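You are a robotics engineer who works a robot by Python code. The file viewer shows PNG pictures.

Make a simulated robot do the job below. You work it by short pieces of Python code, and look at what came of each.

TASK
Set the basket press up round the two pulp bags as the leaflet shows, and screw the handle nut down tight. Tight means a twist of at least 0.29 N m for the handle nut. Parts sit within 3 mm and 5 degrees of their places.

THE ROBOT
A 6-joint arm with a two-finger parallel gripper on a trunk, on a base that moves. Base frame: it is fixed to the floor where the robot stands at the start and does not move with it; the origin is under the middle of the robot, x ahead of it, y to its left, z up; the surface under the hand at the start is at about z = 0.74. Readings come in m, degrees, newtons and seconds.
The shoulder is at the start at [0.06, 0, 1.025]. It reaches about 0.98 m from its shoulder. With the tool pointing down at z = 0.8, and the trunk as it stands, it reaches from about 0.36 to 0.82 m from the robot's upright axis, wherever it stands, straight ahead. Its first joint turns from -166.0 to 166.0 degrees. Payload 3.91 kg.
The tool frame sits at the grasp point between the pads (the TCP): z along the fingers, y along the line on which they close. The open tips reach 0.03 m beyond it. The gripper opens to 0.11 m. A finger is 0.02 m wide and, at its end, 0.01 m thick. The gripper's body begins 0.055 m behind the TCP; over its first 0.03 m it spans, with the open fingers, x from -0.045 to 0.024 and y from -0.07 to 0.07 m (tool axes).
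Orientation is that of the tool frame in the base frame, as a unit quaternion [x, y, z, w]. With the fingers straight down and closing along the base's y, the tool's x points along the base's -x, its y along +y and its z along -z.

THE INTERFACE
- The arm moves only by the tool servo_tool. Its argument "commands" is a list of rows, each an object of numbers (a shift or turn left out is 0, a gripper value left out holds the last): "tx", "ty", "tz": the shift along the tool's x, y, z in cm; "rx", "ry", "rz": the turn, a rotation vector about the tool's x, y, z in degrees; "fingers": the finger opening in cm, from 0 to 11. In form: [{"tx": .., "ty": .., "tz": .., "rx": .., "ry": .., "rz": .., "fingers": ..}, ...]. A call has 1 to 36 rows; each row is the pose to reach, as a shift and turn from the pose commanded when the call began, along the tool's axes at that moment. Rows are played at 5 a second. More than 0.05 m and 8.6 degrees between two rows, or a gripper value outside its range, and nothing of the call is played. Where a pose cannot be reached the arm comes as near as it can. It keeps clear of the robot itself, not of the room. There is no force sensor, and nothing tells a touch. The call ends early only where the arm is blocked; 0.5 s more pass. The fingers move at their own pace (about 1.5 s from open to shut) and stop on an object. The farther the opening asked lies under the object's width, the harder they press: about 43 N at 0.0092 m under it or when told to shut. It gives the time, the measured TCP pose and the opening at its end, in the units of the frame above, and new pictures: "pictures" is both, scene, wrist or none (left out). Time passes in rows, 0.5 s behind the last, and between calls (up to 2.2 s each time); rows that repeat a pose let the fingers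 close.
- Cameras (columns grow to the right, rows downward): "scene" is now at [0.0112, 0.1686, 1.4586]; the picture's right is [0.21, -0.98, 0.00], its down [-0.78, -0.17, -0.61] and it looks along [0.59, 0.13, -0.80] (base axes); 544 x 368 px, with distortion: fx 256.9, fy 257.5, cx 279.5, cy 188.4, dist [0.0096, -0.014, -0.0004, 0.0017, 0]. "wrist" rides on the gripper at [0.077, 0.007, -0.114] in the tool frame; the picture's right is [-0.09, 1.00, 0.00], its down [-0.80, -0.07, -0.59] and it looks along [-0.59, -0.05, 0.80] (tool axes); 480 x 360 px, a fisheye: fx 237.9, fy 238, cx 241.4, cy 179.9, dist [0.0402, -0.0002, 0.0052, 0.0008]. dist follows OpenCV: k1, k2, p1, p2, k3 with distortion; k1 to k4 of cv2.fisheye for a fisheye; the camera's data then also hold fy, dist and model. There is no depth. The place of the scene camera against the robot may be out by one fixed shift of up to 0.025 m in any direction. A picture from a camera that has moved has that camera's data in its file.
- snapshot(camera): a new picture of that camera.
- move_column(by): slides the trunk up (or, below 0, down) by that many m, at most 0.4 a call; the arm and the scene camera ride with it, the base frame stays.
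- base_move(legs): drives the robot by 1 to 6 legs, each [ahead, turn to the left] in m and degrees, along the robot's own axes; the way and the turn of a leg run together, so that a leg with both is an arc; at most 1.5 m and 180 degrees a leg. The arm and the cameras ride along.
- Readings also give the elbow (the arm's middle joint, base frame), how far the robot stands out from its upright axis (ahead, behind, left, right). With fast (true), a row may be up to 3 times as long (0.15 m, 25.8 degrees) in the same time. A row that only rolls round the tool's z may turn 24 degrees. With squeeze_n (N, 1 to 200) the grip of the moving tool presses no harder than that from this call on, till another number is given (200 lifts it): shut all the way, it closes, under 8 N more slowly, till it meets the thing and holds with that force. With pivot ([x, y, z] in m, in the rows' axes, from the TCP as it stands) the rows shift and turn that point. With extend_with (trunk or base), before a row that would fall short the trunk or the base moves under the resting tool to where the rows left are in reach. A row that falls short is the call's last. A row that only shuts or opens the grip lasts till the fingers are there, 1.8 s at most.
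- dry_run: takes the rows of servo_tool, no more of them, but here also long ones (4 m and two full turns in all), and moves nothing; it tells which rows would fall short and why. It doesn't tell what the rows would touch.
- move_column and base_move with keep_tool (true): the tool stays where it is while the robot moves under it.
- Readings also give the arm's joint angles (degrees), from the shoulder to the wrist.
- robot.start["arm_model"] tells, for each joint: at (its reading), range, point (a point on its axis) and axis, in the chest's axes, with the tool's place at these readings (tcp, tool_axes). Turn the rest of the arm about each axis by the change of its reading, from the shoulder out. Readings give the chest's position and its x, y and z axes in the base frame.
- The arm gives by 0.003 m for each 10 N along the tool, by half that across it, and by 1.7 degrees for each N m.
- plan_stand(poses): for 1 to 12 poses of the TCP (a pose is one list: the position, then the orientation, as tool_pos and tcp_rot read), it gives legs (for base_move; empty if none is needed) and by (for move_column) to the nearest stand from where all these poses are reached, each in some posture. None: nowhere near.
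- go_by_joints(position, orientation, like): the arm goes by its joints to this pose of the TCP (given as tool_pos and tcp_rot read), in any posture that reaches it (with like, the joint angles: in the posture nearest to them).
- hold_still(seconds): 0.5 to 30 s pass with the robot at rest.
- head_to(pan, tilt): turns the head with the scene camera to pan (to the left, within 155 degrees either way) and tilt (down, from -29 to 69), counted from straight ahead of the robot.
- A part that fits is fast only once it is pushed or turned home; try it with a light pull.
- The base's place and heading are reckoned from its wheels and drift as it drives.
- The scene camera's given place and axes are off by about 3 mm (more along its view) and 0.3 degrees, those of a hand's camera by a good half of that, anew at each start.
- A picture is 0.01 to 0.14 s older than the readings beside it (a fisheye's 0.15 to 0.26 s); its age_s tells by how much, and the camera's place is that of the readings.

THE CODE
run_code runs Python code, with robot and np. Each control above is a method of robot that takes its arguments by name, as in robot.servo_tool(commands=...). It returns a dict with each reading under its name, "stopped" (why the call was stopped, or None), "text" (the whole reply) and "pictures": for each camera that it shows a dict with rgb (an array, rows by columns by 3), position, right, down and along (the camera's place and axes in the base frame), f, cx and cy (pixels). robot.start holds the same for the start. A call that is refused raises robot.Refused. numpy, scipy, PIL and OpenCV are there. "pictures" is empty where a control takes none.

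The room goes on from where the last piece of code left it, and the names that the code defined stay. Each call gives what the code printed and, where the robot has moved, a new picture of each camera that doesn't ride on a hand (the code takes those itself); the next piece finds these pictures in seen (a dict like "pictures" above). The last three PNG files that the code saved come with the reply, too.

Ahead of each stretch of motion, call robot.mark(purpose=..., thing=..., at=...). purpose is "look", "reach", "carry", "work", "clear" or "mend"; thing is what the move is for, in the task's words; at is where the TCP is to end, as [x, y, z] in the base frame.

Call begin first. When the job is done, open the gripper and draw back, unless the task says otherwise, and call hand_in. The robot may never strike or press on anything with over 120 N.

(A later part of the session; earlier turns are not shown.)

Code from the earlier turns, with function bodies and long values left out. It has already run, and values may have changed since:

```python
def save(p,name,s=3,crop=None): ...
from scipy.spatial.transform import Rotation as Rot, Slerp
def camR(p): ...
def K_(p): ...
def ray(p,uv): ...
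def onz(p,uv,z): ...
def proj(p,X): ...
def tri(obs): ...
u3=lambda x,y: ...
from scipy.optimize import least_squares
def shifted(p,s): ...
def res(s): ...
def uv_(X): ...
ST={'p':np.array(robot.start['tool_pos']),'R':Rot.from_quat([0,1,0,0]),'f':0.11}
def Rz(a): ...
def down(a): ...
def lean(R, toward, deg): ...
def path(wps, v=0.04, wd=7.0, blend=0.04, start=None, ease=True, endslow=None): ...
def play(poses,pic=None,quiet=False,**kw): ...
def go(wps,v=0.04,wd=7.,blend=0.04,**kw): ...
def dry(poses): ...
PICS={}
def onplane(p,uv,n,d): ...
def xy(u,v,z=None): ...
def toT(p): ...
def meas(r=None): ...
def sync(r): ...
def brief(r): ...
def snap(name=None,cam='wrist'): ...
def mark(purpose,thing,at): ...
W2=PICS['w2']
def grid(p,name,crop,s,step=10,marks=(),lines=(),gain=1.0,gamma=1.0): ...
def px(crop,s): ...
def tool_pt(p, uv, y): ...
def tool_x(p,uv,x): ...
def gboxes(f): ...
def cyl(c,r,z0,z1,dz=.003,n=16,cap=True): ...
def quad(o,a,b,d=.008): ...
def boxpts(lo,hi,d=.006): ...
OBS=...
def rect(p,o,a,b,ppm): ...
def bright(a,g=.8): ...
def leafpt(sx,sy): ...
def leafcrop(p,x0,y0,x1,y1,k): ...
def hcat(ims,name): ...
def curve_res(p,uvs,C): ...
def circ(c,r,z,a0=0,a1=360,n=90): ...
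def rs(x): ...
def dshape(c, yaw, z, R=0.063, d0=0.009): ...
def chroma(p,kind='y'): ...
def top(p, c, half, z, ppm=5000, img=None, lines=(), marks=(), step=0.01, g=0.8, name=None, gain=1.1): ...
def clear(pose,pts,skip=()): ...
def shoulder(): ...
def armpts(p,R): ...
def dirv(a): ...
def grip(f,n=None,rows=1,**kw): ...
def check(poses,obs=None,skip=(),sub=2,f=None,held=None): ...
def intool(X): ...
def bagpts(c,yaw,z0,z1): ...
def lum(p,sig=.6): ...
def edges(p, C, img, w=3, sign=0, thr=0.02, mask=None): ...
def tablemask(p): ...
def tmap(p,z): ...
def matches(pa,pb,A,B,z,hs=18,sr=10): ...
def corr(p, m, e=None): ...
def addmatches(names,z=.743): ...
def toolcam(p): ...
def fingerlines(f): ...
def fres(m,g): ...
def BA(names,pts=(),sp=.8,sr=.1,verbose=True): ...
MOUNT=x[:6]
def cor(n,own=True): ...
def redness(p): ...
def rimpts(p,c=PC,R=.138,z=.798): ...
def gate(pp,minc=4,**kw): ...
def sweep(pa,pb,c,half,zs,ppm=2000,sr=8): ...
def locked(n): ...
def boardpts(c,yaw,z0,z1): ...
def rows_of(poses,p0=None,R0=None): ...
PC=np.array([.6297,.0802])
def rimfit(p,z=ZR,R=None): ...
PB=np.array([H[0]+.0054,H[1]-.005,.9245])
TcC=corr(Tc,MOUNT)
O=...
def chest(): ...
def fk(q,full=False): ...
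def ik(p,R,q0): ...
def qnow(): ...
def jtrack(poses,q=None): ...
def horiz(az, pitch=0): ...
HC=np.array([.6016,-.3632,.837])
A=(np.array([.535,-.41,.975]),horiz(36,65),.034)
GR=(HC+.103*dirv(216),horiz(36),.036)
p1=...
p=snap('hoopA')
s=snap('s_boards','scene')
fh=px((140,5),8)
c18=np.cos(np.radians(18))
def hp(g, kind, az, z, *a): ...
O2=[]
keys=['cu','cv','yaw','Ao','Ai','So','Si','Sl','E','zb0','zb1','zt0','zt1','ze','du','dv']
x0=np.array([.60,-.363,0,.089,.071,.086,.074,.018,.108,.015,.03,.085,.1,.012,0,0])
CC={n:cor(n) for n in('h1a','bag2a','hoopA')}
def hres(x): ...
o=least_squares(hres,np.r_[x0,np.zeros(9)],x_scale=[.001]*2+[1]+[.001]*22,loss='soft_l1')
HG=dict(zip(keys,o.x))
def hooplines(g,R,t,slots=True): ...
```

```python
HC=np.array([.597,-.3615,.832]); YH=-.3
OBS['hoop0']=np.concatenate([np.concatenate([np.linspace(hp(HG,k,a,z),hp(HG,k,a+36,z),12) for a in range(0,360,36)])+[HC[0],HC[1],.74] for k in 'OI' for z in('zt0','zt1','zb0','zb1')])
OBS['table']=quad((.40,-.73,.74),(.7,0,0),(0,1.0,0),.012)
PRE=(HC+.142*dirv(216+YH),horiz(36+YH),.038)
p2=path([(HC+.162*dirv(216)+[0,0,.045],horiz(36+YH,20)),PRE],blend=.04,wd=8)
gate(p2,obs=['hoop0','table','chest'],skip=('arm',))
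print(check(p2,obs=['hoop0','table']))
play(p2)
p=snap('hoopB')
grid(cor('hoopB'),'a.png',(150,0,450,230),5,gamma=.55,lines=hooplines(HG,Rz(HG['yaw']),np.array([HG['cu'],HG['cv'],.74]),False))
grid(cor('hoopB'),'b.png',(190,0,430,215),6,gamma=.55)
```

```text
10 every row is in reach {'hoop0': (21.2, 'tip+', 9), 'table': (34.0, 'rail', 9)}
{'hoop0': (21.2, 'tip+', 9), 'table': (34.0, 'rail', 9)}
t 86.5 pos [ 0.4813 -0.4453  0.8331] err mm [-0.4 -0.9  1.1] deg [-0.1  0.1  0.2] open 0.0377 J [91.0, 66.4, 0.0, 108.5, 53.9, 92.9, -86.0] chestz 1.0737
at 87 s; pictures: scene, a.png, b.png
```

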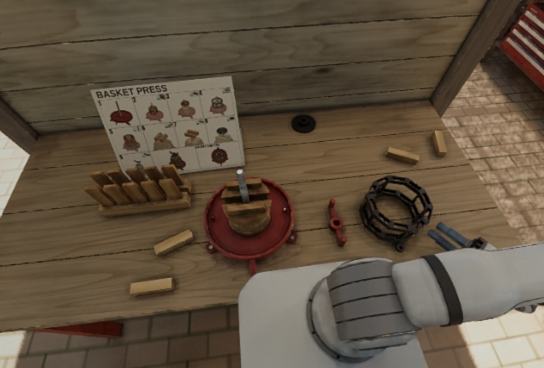

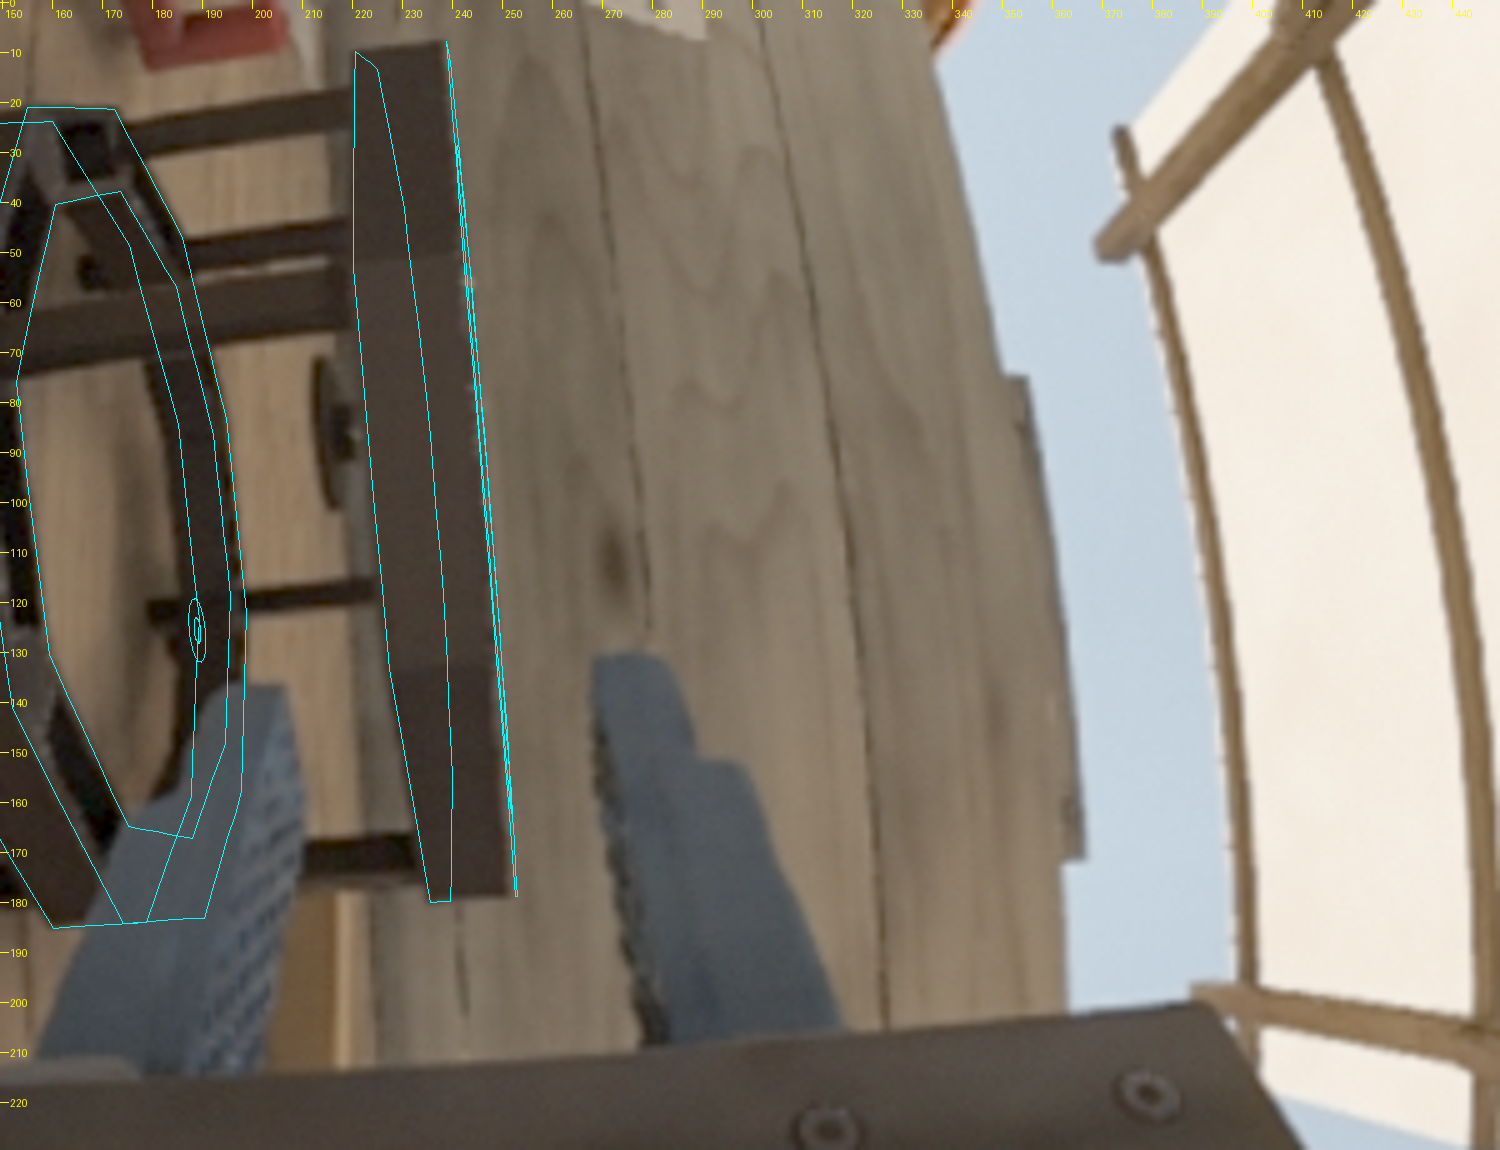

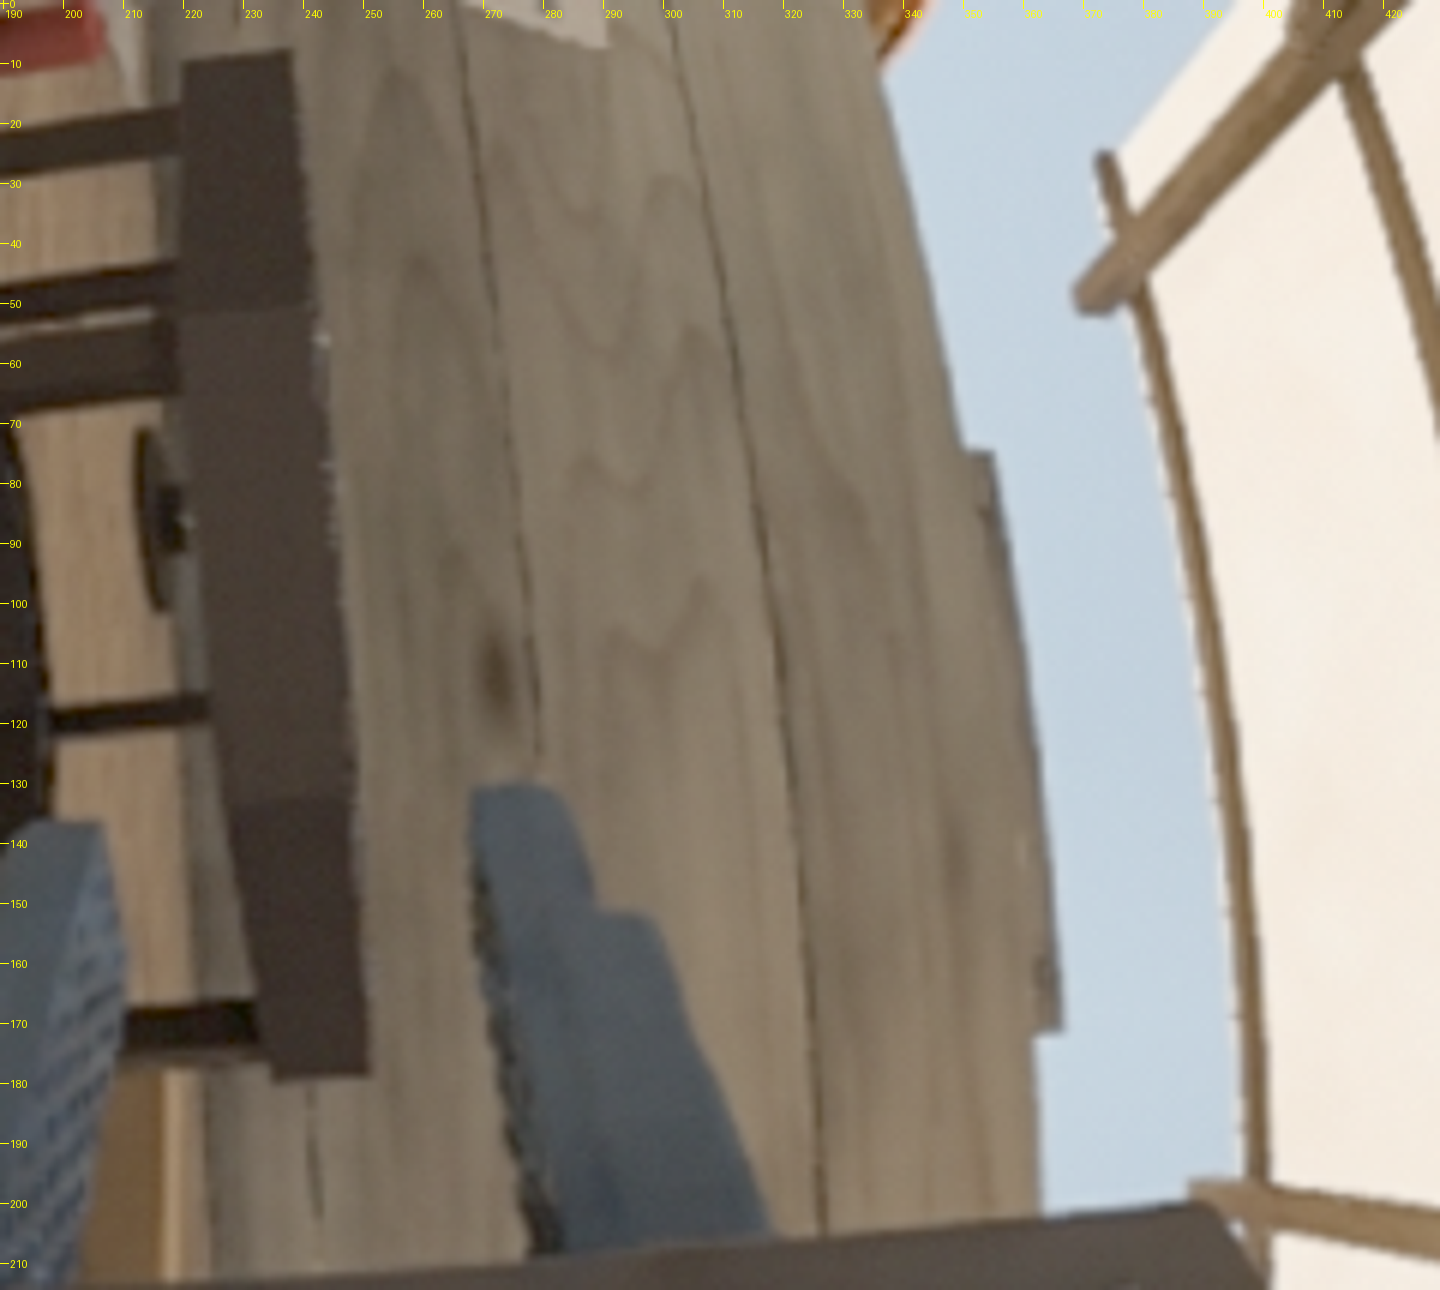

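```python
grid(cor('hoopB'),'a.png',(60,0,260,200),7,gamma=.5)
```

```text
at 87 s; pictures: a.png
```

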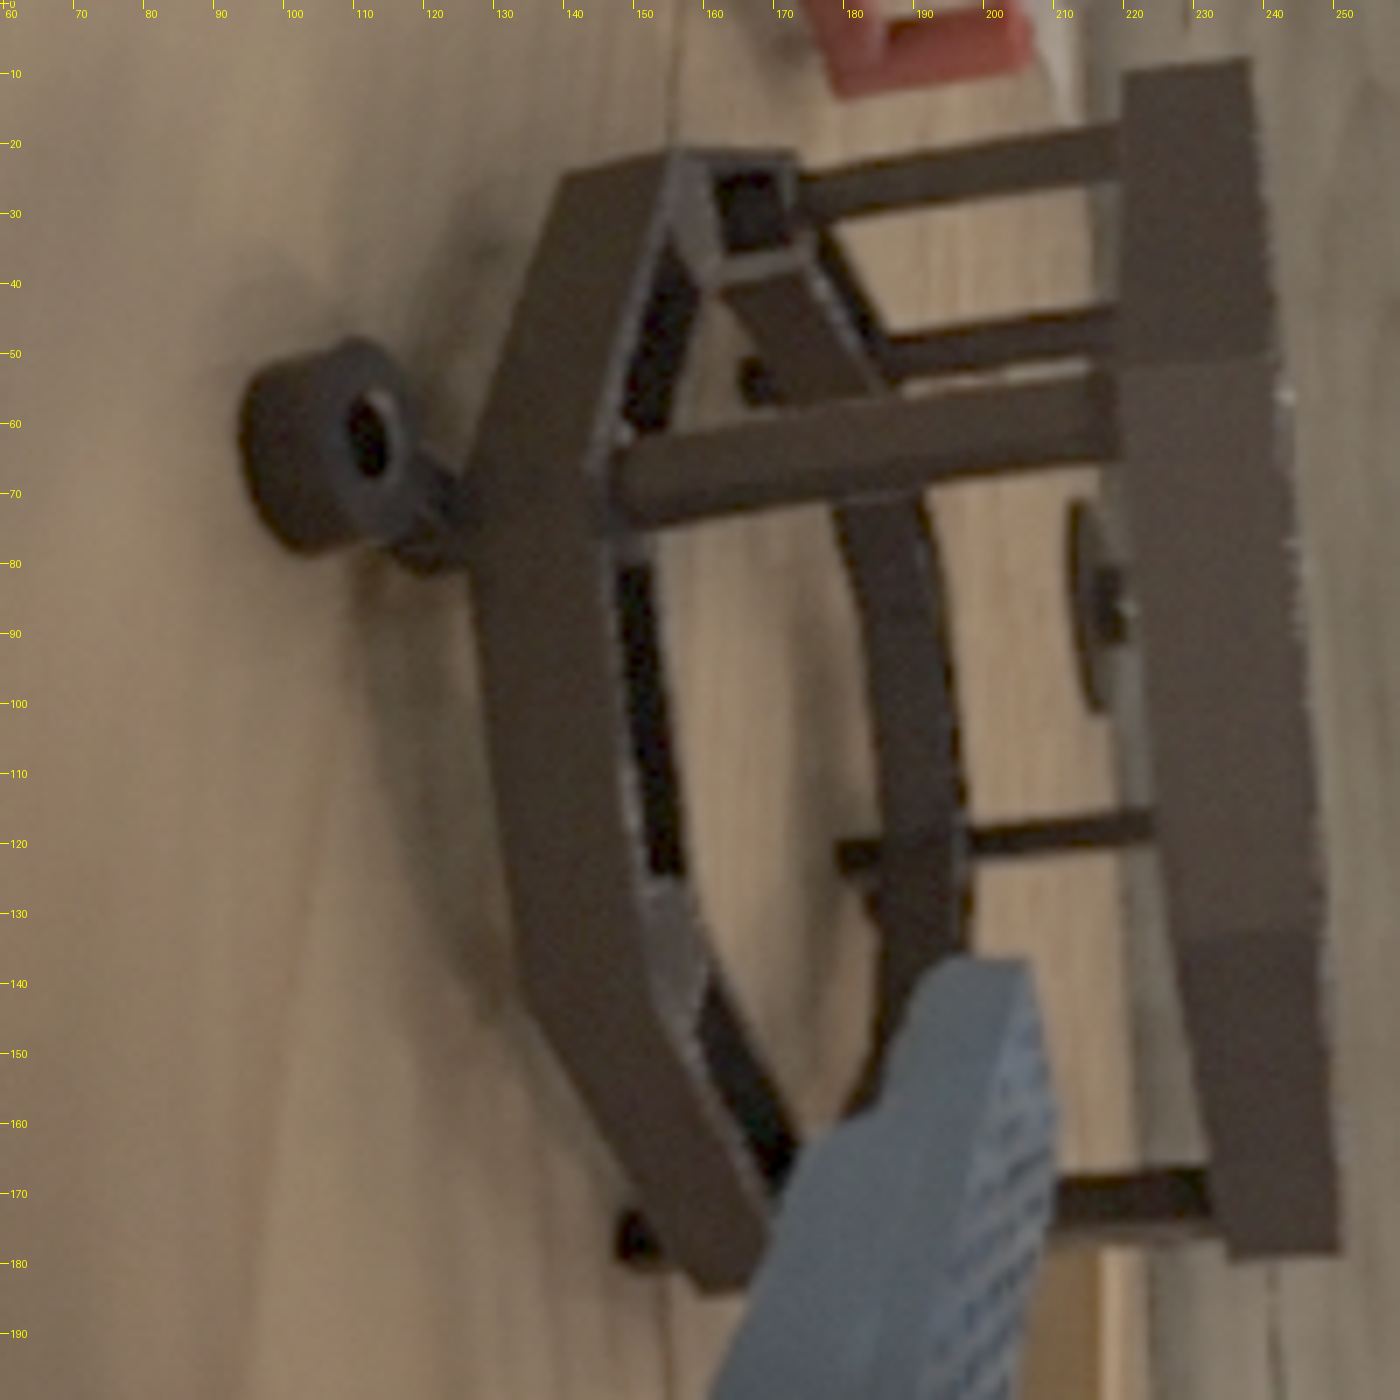

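```python
fB=px((60,0),7)
O3=[o_ for o_ in O2 if o_[0]!='Tc']
for k,az,z,q in [('O',144,'zt1',(1251,58)),('O',144,'zt0',(1123,73)),('O',180,'zt1',(1278,353)),('O',180,'zt0',(1118,364)),('O',216,'zt1',(1327,930)),('O',216,'zt0',(1170,937)),('O',252,'zt1',(1341,1254)),('O',252,'zt0',(1228,1261)),('O',144,'zb0',(562,176)),('O',144,'zb1',(670,146)),('O',180,'zb0',(465,478)),('O',180,'zb1',(588,462)),('O',216,'zb0',(528,1010)),('O',252,'zb0',(700,1296)),('O',108,'zb1',(797,148)),('E',180,'ze',(371,435))]: O3.append(('hoopB',fB(*q),(k,az,z)))
CC={n:cor(n) for n in('h1a','bag2a','hoopA','hoopB')}
keys=keys[:14]
def hres(x):
    g=dict(zip(keys,x));e=x[len(keys):].reshape(4,3);o=list(e.ravel()/.001)
    for n,uv,a in O3:
        X=Rz(g['yaw']).apply(hp(g,*a))+[g['cu'],g['cv'],.74]
        o+=list((proj(CC[n],X+e[list(CC).index(n)])-uv)*1.3)
    return o
o=least_squares(hres,np.r_[[HG[k] for k in keys],np.zeros(12)],x_scale=[.001]*2+[1]+[.001]*23,loss='soft_l1'); print(dict(zip(keys,np.round(o.x,4).tolist())),np.std(o.fun),o.x[-12:]*1000)
r_=o.fun[12:].reshape(-1,2)/1.3
print([(O3[i][0],O3[i][2],np.round(r_[i],1).tolist()) for i in range(len(O3)) if np.abs(r_[i]).max()>1.3])
HG=dict(zip(keys,o.x)); eB=o.x[-3:]
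# the frame as seen from the tool in this picture
TCAM=corr(toolcam(W2),MOUNT)
def toolpose(p):
    R=Rot.from_matrix(camR(p)@camR(TCAM).T); return p['position']-R.apply(TCAM['position']),R
tp,tR=toolpose(cor('hoopB')); print('tool by camera',tp,'cmd',ST['p'],np.degrees((tR*ST['R'].inv()).as_rotvec()))
hc=np.array([HG['cu'],HG['cv'],.74+(HG['zt0']+HG['zt1'])/2])+eB; print('ring centre in tool',tR.inv().apply(hc-tp))
for n in ('bag1a','bag1c','bag1d','bag1f','bag2a','bag2d','h1a','h1c','h1d','h2a','h2c','h2d','hoopA'):
    a,b=toolpose(cor(n,False)); print(n,np.round((a-PICS[n]['tool'][0])*1000,1),np.round(np.degrees((b*PICS[n]['tool'][1].inv()).as_rotvec()),2))
```

```text
{'cu': 0.5949, 'cv': -0.3611, 'yaw': -0.4336, 'Ao': 0.0889, 'Ai': 0.0703, 'So': 0.0859, 'Si': 0.0737, 'Sl': 0.0182, 'E': 0.1084, 'zb0': 0.0124, 'zb1': 0.0275, 'zt0': 0.085, 'zt1': 0.1007, 'ze': 0.0095} 1.178673525366661 [-0.1807  1.0126  0.208   0.2651 -1.2755 -0.555  -0.0281 -0.1037  0.3062 -0.0504  0.1815 -0.0111]
[('hoopA', ('O', 180, 'zt1'), [0.9, 1.6]), ('hoopA', ('O', 144, 'zt1'), [2.5, -0.5]), ('hoopA', ('I', 144, 'zt1'), [2.8, -1.2]), ('hoopA', ('I', 36, 'zt1'), [1.0, 2.0]), ('hoopA', ('S', 18, 'zt1', -1, -1), [-1.3, 0.1]), ('hoopA', ('O', 144, 'zb1'), [-2.1, 0.9]), ('hoopA', ('I', -36, 'zb0'), [-1.4, 1.5]), ('h1a', ('O', 0, 'zb0'), [-0.2, 2.0]), ('h1a', ('O', 72, 'zb0'), [-5.9, -5.7]), ('h1a', ('O', 0, 'zb1'), [-1.8, 2.4]), ('hoopB', ('O', 180, 'zt0'), [0.2, 1.3]), ('hoopB', ('O', 252, 'zt1'), [1.3, -0.0]), ('hoopB', ('O', 180, 'zb0'), [-0.5, 1.4])]
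tool by camera [ 0.482  -0.4447  0.8335] cmd [ 0.4817 -0.4444  0.832 ] [-0.2003  0.0395  0.1326]
ring centre in tool [ 0.0018 -0.0004  0.1406]
bag1a [-0.6 -0.1  0.7] [-0.05  0.03 -0.1 ]
bag1c [-1.7  0.8 -0.8] [0.19 0.11 0.01]
bag1d [-1.   0.1  0.5] [-0.08  0.    0.08]
bag1f [-1.1  0.5 -0.4] [ 0.03 -0.15  0.08]
bag2a [-0.7  1.2 -1.4] [0.04 0.   0.12]
bag2d [0.5 1.9 1.3] [ 0.08 -0.04  0.07]
h1a [0.6 1.1 1. ] [ 0.05 -0.07  0.11]
h1c [0.4 2.3 1.3] [ 0.05 -0.07  0.22]
h1d [-0.1  2.3 -0.9] [ 0.02 -0.05  0.06]
h2a [-2.5  1.2  0.1] [0.05 0.08 0.1 ]
h2c [-1.6  0.1 -1.4] [ 0.11  0.03 -0.04]
h2d [-1.6  2.9 -0.6] [ 0.08 -0.09  0.03]
hoopA [0.2 0.1 0.5] [0.05 0.04 0.09]
at 87 s; pictures: none, as the robot has not moved
```

```python
R_=ST['R']; G=ST['p']+R_.apply([.0018,-.0004,.0376])
go([(G,None,.034)],v=.015)
grip(0.0,200)
snap('hoopC')
mark('carry','hoop frame',np.r_[PC,.875]+.103*dirv(306))
go([(G+[0,0,.045],None)],v=.02)
snap('hoopD')
hcat([grid(PICS[n],None,(30,0,290,215),3.2,gamma=.5,step=20) for n in('hoopC','hoopD')],'a.png')
```

```text
t 88.0 pos [ 0.5122 -0.4208  0.8319] err mm [1.  0.2 0.3] deg [-0.1  0.1  0.2] open 0.0347 J [87.0, 66.0, 0.0, 112.4, 57.9, 90.7, -88.8] chestz 1.0736  
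t 89.0 pos [ 0.5116 -0.4211  0.8327] err mm [ 0.4 -0.2  1.1] deg [-0.1 -0.   0.2] open 0.0159 J [87.0, 66.0, 0.0, 112.4, 57.9, 90.8, -88.7] chestz 1.0737  
t 90.7 pos [ 0.5134 -0.4202  0.877 ] err mm [2.2 0.7 0.4] deg [-0.3  0.4  0.1] open 0.0159 J [87.0, 59.3, 0.0, 116.4, 57.9, 91.8, -86.5] chestz 1.0736
at 91 s; pictures: scene, a.png
```

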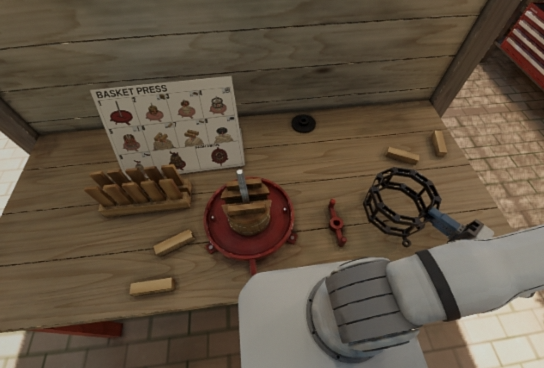

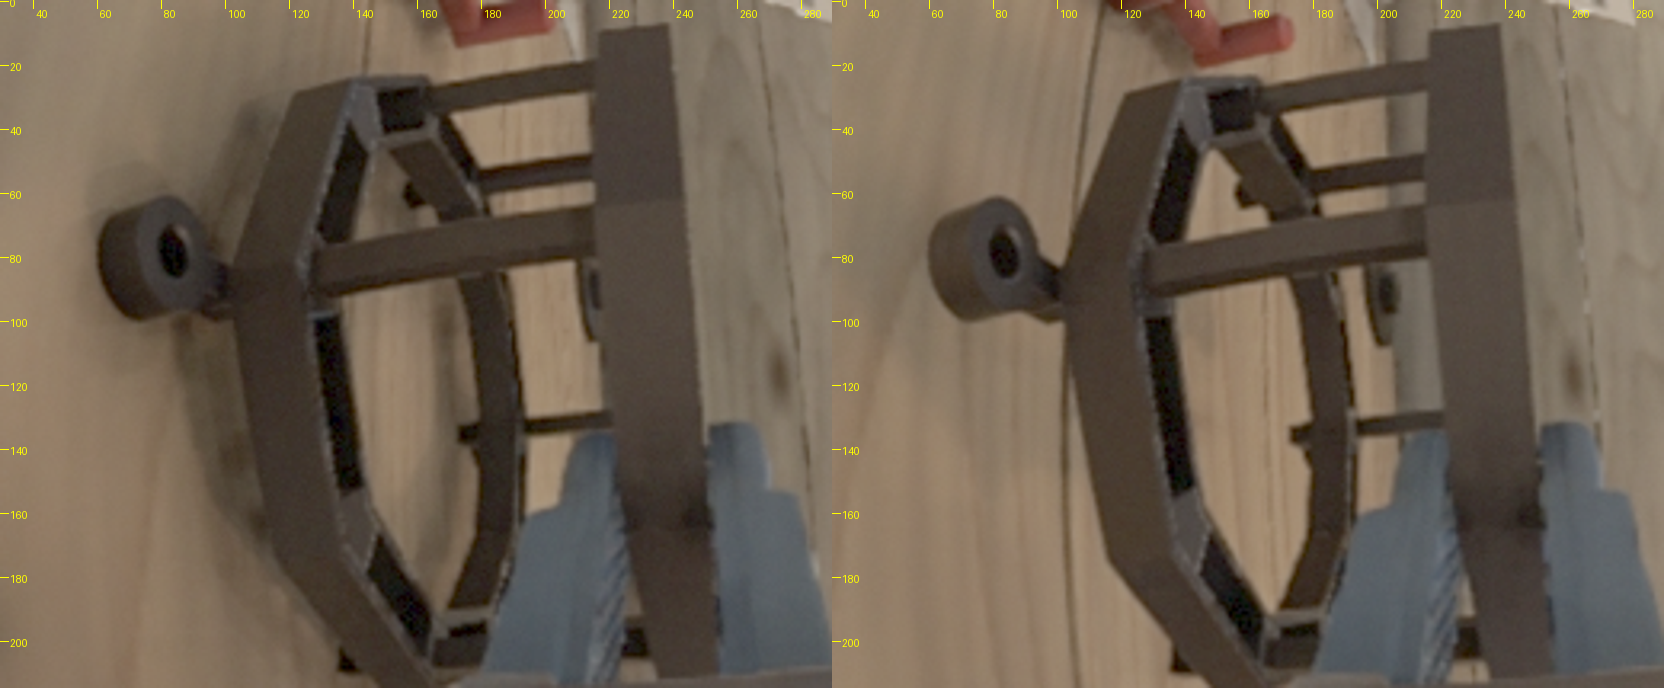

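```python
grid(PICS['hoopD'],'a.png',(50,0,260,215),6.5,gamma=.45)
```

```text
at 91 s; pictures: a.png
```

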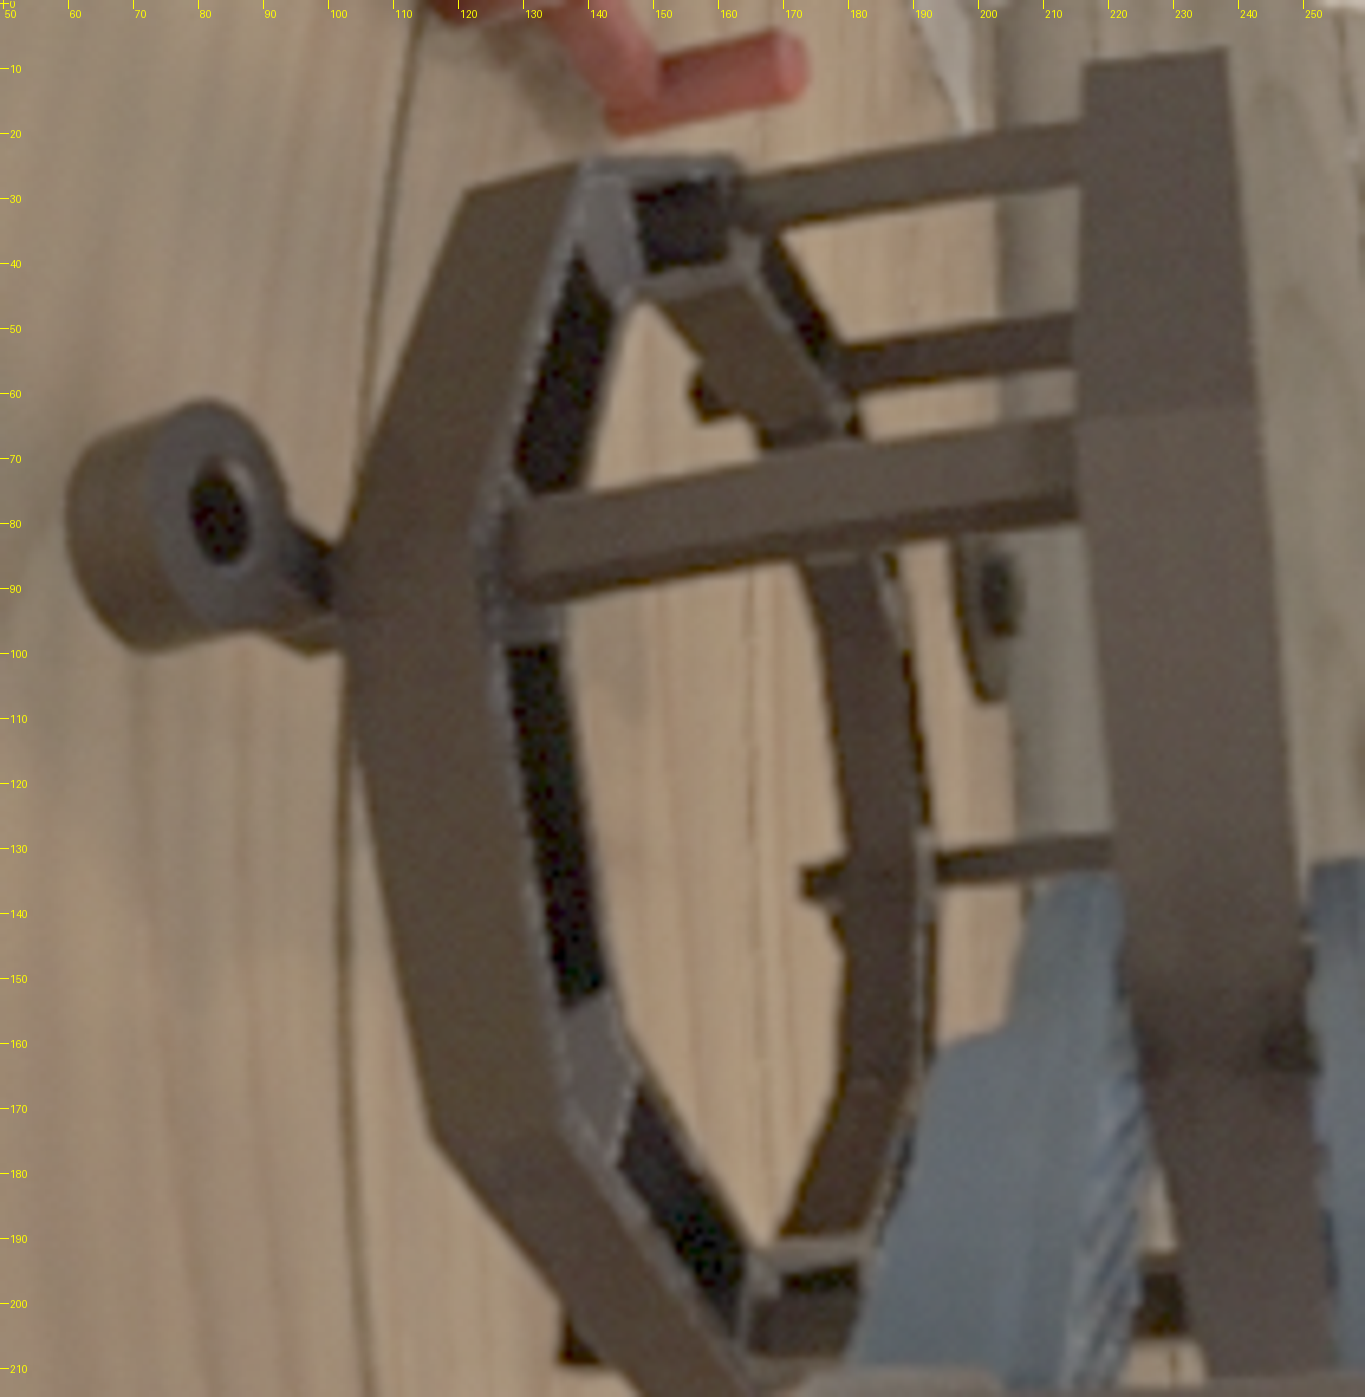

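```python
fD=px((50,0),6.5)
OD=[(fD(*q),(k,az,z)) for k,az,z,q in [('O',144,'zt1',(1228,47)),('O',144,'zt0',(1085,62)),('O',180,'zt1',(1256,405)),('O',180,'zt0',(1075,415)),('O',216,'zt1',(1314,1072)),('O',216,'zt0',(1142,1076)),('O',144,'zb0',(466,190)),('O',144,'zb1',(583,158)),('O',108,'zb1',(735,155)),('O',180,'zb0',(340,545)),('O',180,'zb1',(474,522)),('O',216,'zb0',(432,1137)),('O',216,'zb1',(562,1130)),('I',144,'zb1',(638,300)),('I',108,'zb1',(735,283)),('I',252,'zb1',(762,1245)),('I',288,'zb1',(865,1236)),('E',180,'ze',(224,510))]]
O3=[o_ for o_ in O3 if not(o_[0]=='h1a' and o_[2][1]==72)]
Rn=horiz(36).inv(); tn=np.array([0,-.093,.103])
def inhand(x): return Rot.from_rotvec(np.radians(x[:3]))*Rn, tn+x[3:6]/1000
def hres2(x):
    o=hres(x[:26]); g=dict(zip(keys,x)); R,t=inhand(x[26:])
    for uv,a in OD: o+=list((proj(TCAM,R.apply(hp(g,*a))+t)-uv)*1.5)
    return o
o=least_squares(hres2,np.r_[[HG[k] for k in keys],np.zeros(18)],x_scale=[.001]*2+[1]+[.001]*23+[1]*6,loss='soft_l1'); print(dict(zip(keys,np.round(o.x,4).tolist())),np.std(o.fun),o.x[26:],np.round(o.fun[-36:]/1.5,1))
print(np.sqrt(np.diag(np.linalg.inv(o.jac.T@o.jac)))[26:])
HG=dict(zip(keys,o.x)); RHo,tHo=inhand(o.x[26:])
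tp,tR=toolpose(cor('hoopD')); print('frame axis now',(tR*RHo).apply([0,0,1]),'tool vs cmd',tp-ST['p'],np.degrees((tR*ST['R'].inv()).as_rotvec()))
grid(TCAM|{'rgb':PICS['hoopD']['rgb']},'a.png',(50,0,260,215),5,gamma=.45,lines=hooplines(HG,RHo,tHo,False))
```

```text
{'cu': 0.5949, 'cv': -0.3611, 'yaw': -0.4379, 'Ao': 0.089, 'Ai': 0.0701, 'So': 0.0859, 'Si': 0.0737, 'Sl': 0.0182, 'E': 0.1082, 'zb0': 0.0124, 'zb1': 0.0276, 'zt0': 0.085, 'zt1': 0.1005, 'ze': 0.0097} 0.9118556770332576 [ 0.2069 -0.3776  0.1582 -0.4304  0.0133 -1.561 ] [ 0.1  0.1 -0.2  0.1  0.6 -0.3  0.4  0.9 -0.2 -1.6 -0.1 -0.2  0.3 -0.3  0.3 -0.3  0.  -0.1 -0.6  2.  -0.6  0.5  0.2 -0.1  0.1 -0.9 -0.6  1.2  1.4
 -0.6  0.   1.  -0.2  0.1 -0.3 -0.1]
[0.2888 0.2222 0.1737 0.3723 0.7755 0.7968]
frame axis now [0.0106 0.006  0.9999] tool vs cmd [0.0018 0.0004 0.0002] [-0.3539  0.3448  0.145 ]
at 91 s; pictures: a.png
```

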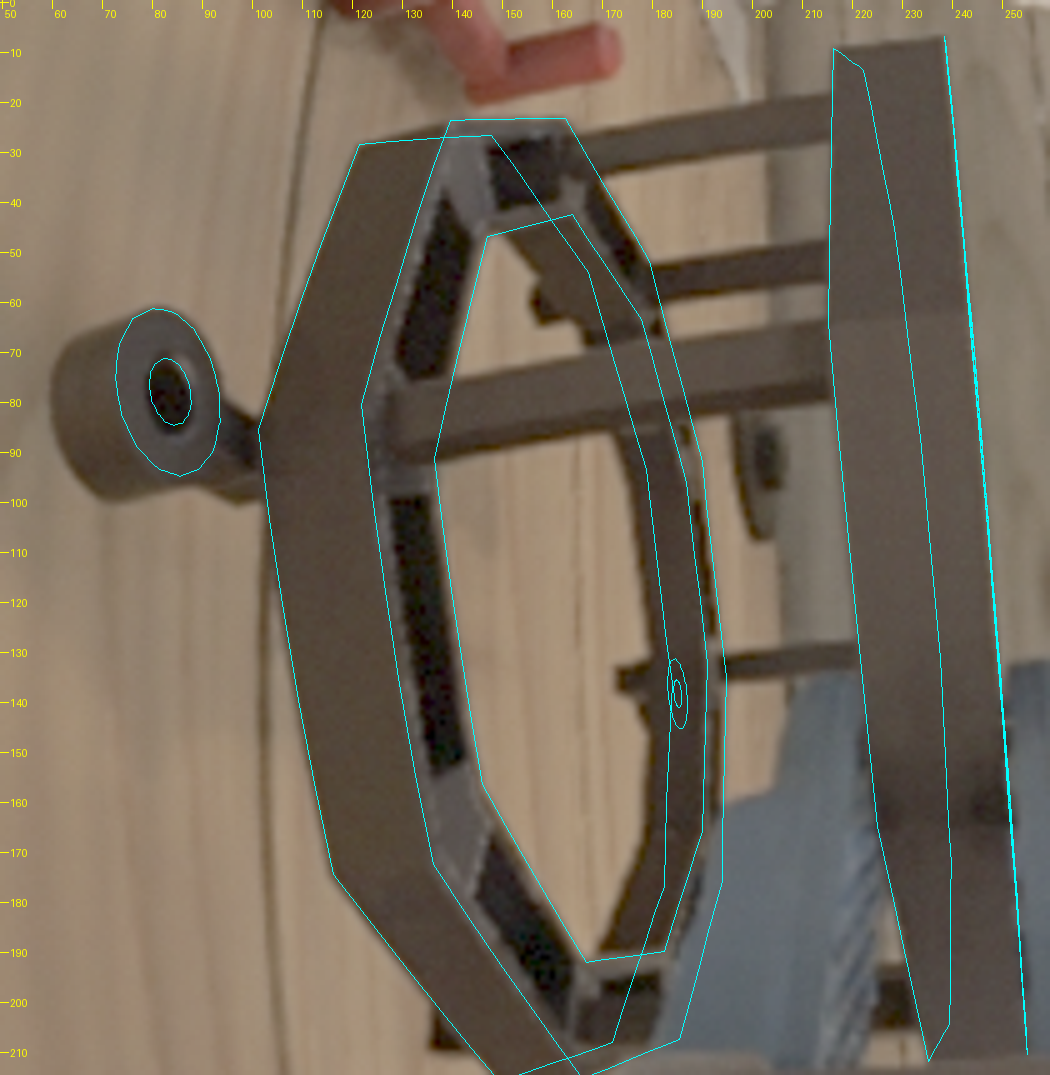

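```python
HPTS=np.concatenate([np.concatenate([np.linspace(hp(HG,k,a,z),hp(HG,k,a+36,z),14) for a in range(0,360,36)]) for k in 'OI' for z in('zt0','zt1','zb0','zb1')]+[circ((s*.108,0),.01,z,n=12) for s in(1,-1) for z in(0,.01)]+[np.array([np.r_[.082*dirv(a)[:2],0] for a in range(0,360,36)])])
HB=RHo.apply(HPTS)+tHo
def hooptool(c,yaw,pitch=0):
    R=Rz(yaw)*RHo.inv(); R=R*Rot.from_euler('x',pitch-.5,degrees=True)
    Rtrue=R*Rot.from_euler('x',.5,degrees=True)
    return np.array(c)-Rtrue.apply(tHo),R
print((hooptool([0,0,0],90,8)[1]).apply([0,0,1]))
YP=90.2
w1=hooptool([.63,-.25,.97],25,2); w2=hooptool([.635,-.10,1.055],62,6); w3=hooptool([PC[0],PC[1],1.05],YP,7); w4=hooptool([PC[0],PC[1],.97],YP,1); w5=hooptool([PC[0],PC[1],.925],YP,0)
pp=path([w1,w2,w3,w4,w5+(None,.02)],blend=[.08,.06,.035,.02],v=.038,wd=6)
Q=jtrack(pp); print(Q.max(0),Q.min(0))
gate(pp,f=.016,held=HB,obs=['spindle','board1','board2','chest','leaflet','tray'])
```

```text
[-0.588   0.7988 -0.127 ]
[ 86.1995  58.109  123.2691  57.4283 112.7928 -57.6077] [  6.318   21.4791 110.8309  48.995   92.5254 -85.9866]
23 every row is in reach {'held/spindle': (32.7, 14), 'held/board1': (22.7, 22), 'held/board2': (23.3, 22)}
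at 91 s; pictures: scene
```

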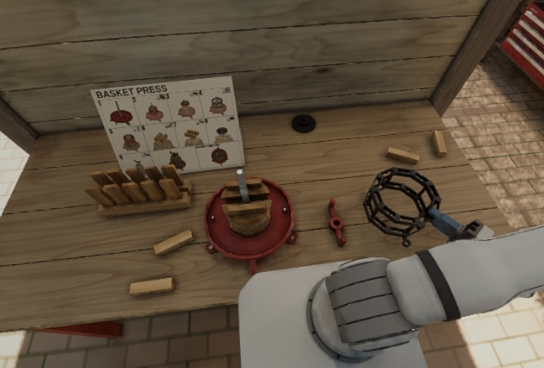

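```python
play(pp)
p=snap('hoopE'); s=snap('s_hoopE','scene')
tp,tR=toolpose(cor('hoopE')); Rw=tR*RHo; tw=tp+tR.apply(tHo); print('frame',tw,Rw.as_euler('xyz',degrees=True))
grid(p,'a.png',(0,0,290,215),5.5,gamma=.6)
grid(s,'b.png',(185,140,315,270),7,gamma=.7)
```

```text
t 96.3 pos [0.6896 0.0006 1.0183] err mm [-0.2  2.5  0.7] deg [-0.3 -0.6 -0. ] open 0.0159 J [6.5, 43.7, 0.0, 111.1, 50.5, 106.8, -71.5] chestz 1.0736  
frame [0.6312 0.0847 0.9255] [-0.4276 -0.2158 90.1848]
at 96 s; pictures: scene, a.png, b.png
```

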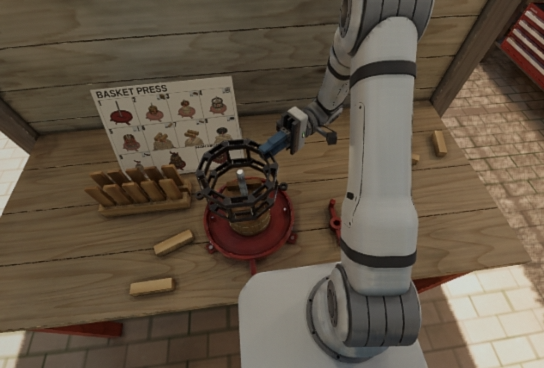

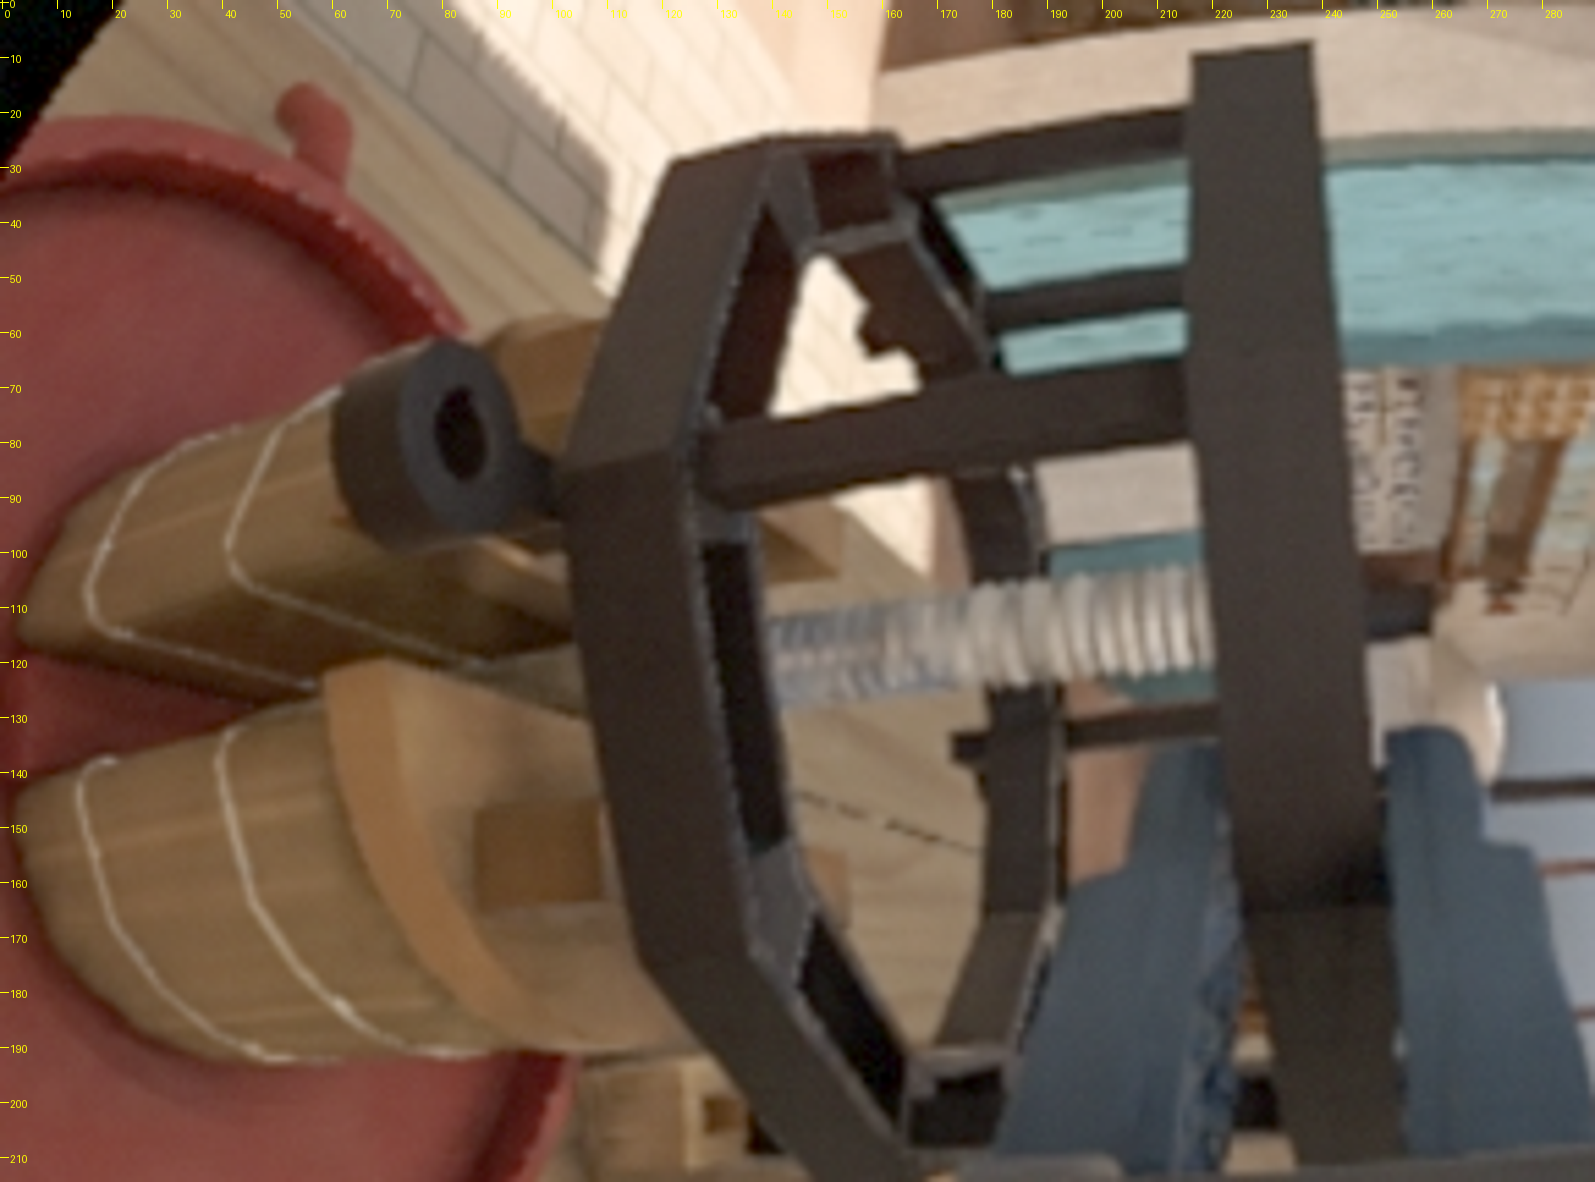

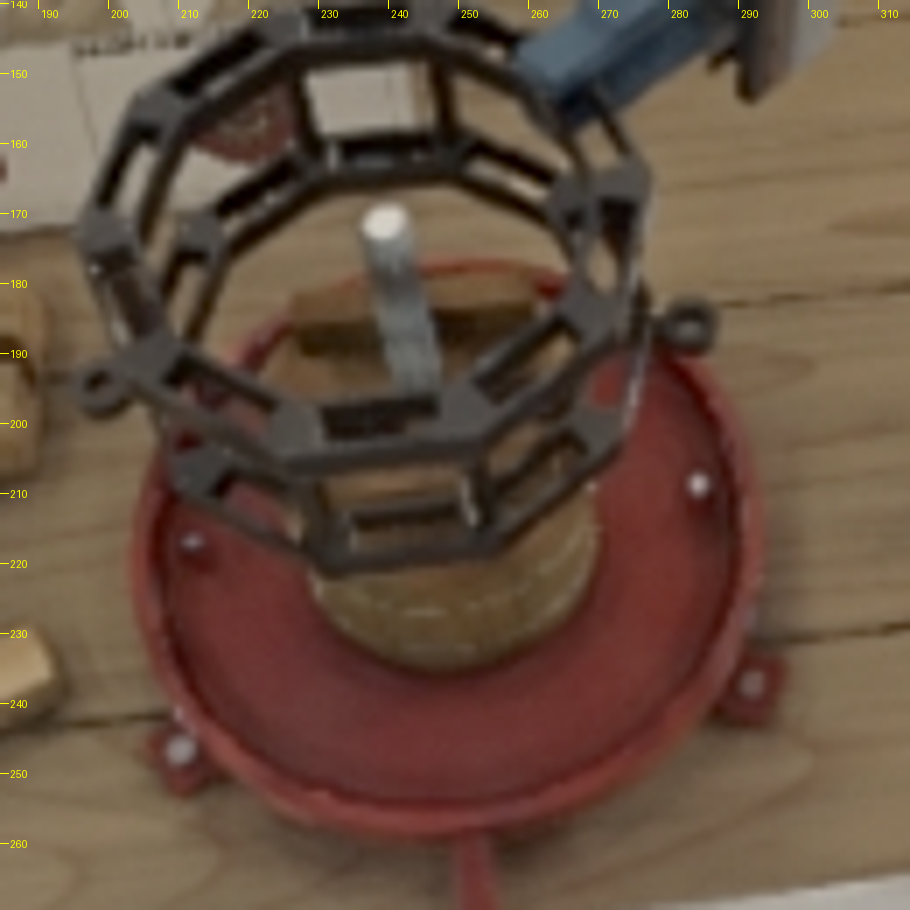

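```python
def boxlines(lo,hi):
    (a,b,c),(d,e,f)=lo,hi
    return [[(a,b,z),(d,b,z),(d,e,z),(a,e,z),(a,b,z)] for z in(c,f)]+[[(x,y,c),(x,y,f)] for x in(a,d) for y in(b,e)]
def presslines(c=PC):
    L=[circ(c,.1333,.801),circ(c,.1258,.801),circ(c,.068,.888),circ(c,.068,.878)]
    L+=boxlines((c[0]+.0295,c[1]-.048,.888),(c[0]+.0455,c[1]+.048,.912))+boxlines((c[0]-.0455,c[1]-.048,.888),(c[0]-.0295,c[1]+.048,.912))
    return L
pE=cor('hoopE'); dd=np.r_[PC-pE['position'][:2],0]; dd/=np.linalg.norm(dd); nn=np.array([-dd[1],dd[0],0])
L=presslines()+[[np.r_[PC,z]+s_*.0083*nn for z in(.87,1.01)] for s_ in(1,-1)]
grid(pE,'a.png',(0,0,230,215),6,gamma=.6,lines=L)
# head camera: tie it to the press first
sB=PICS['s_boards']; f7=px((195,160),7)
SO=[(np.r_[PC+[0,-.108],.797],f7(629,343)),(np.r_[PC+[0,.108],.797],f7(122,404)),(np.r_[PC,1.013],f7(313,81))]
for X,uv in SO: print(proj(sB,X)-uv)
sH=PICS['s_hoopE']
grid(sH,'b.png',(185,135,315,265),7,gamma=.7,lines=hooplines(HG,Rw,tw)+[circ(PC,.1333,.801)],marks=[x[0] for x in SO])
```

```text
[1.6594 0.8784]
[2.8994 0.2949]
[2.6644 0.5615]
at 96 s; pictures: a.png, b.png
```

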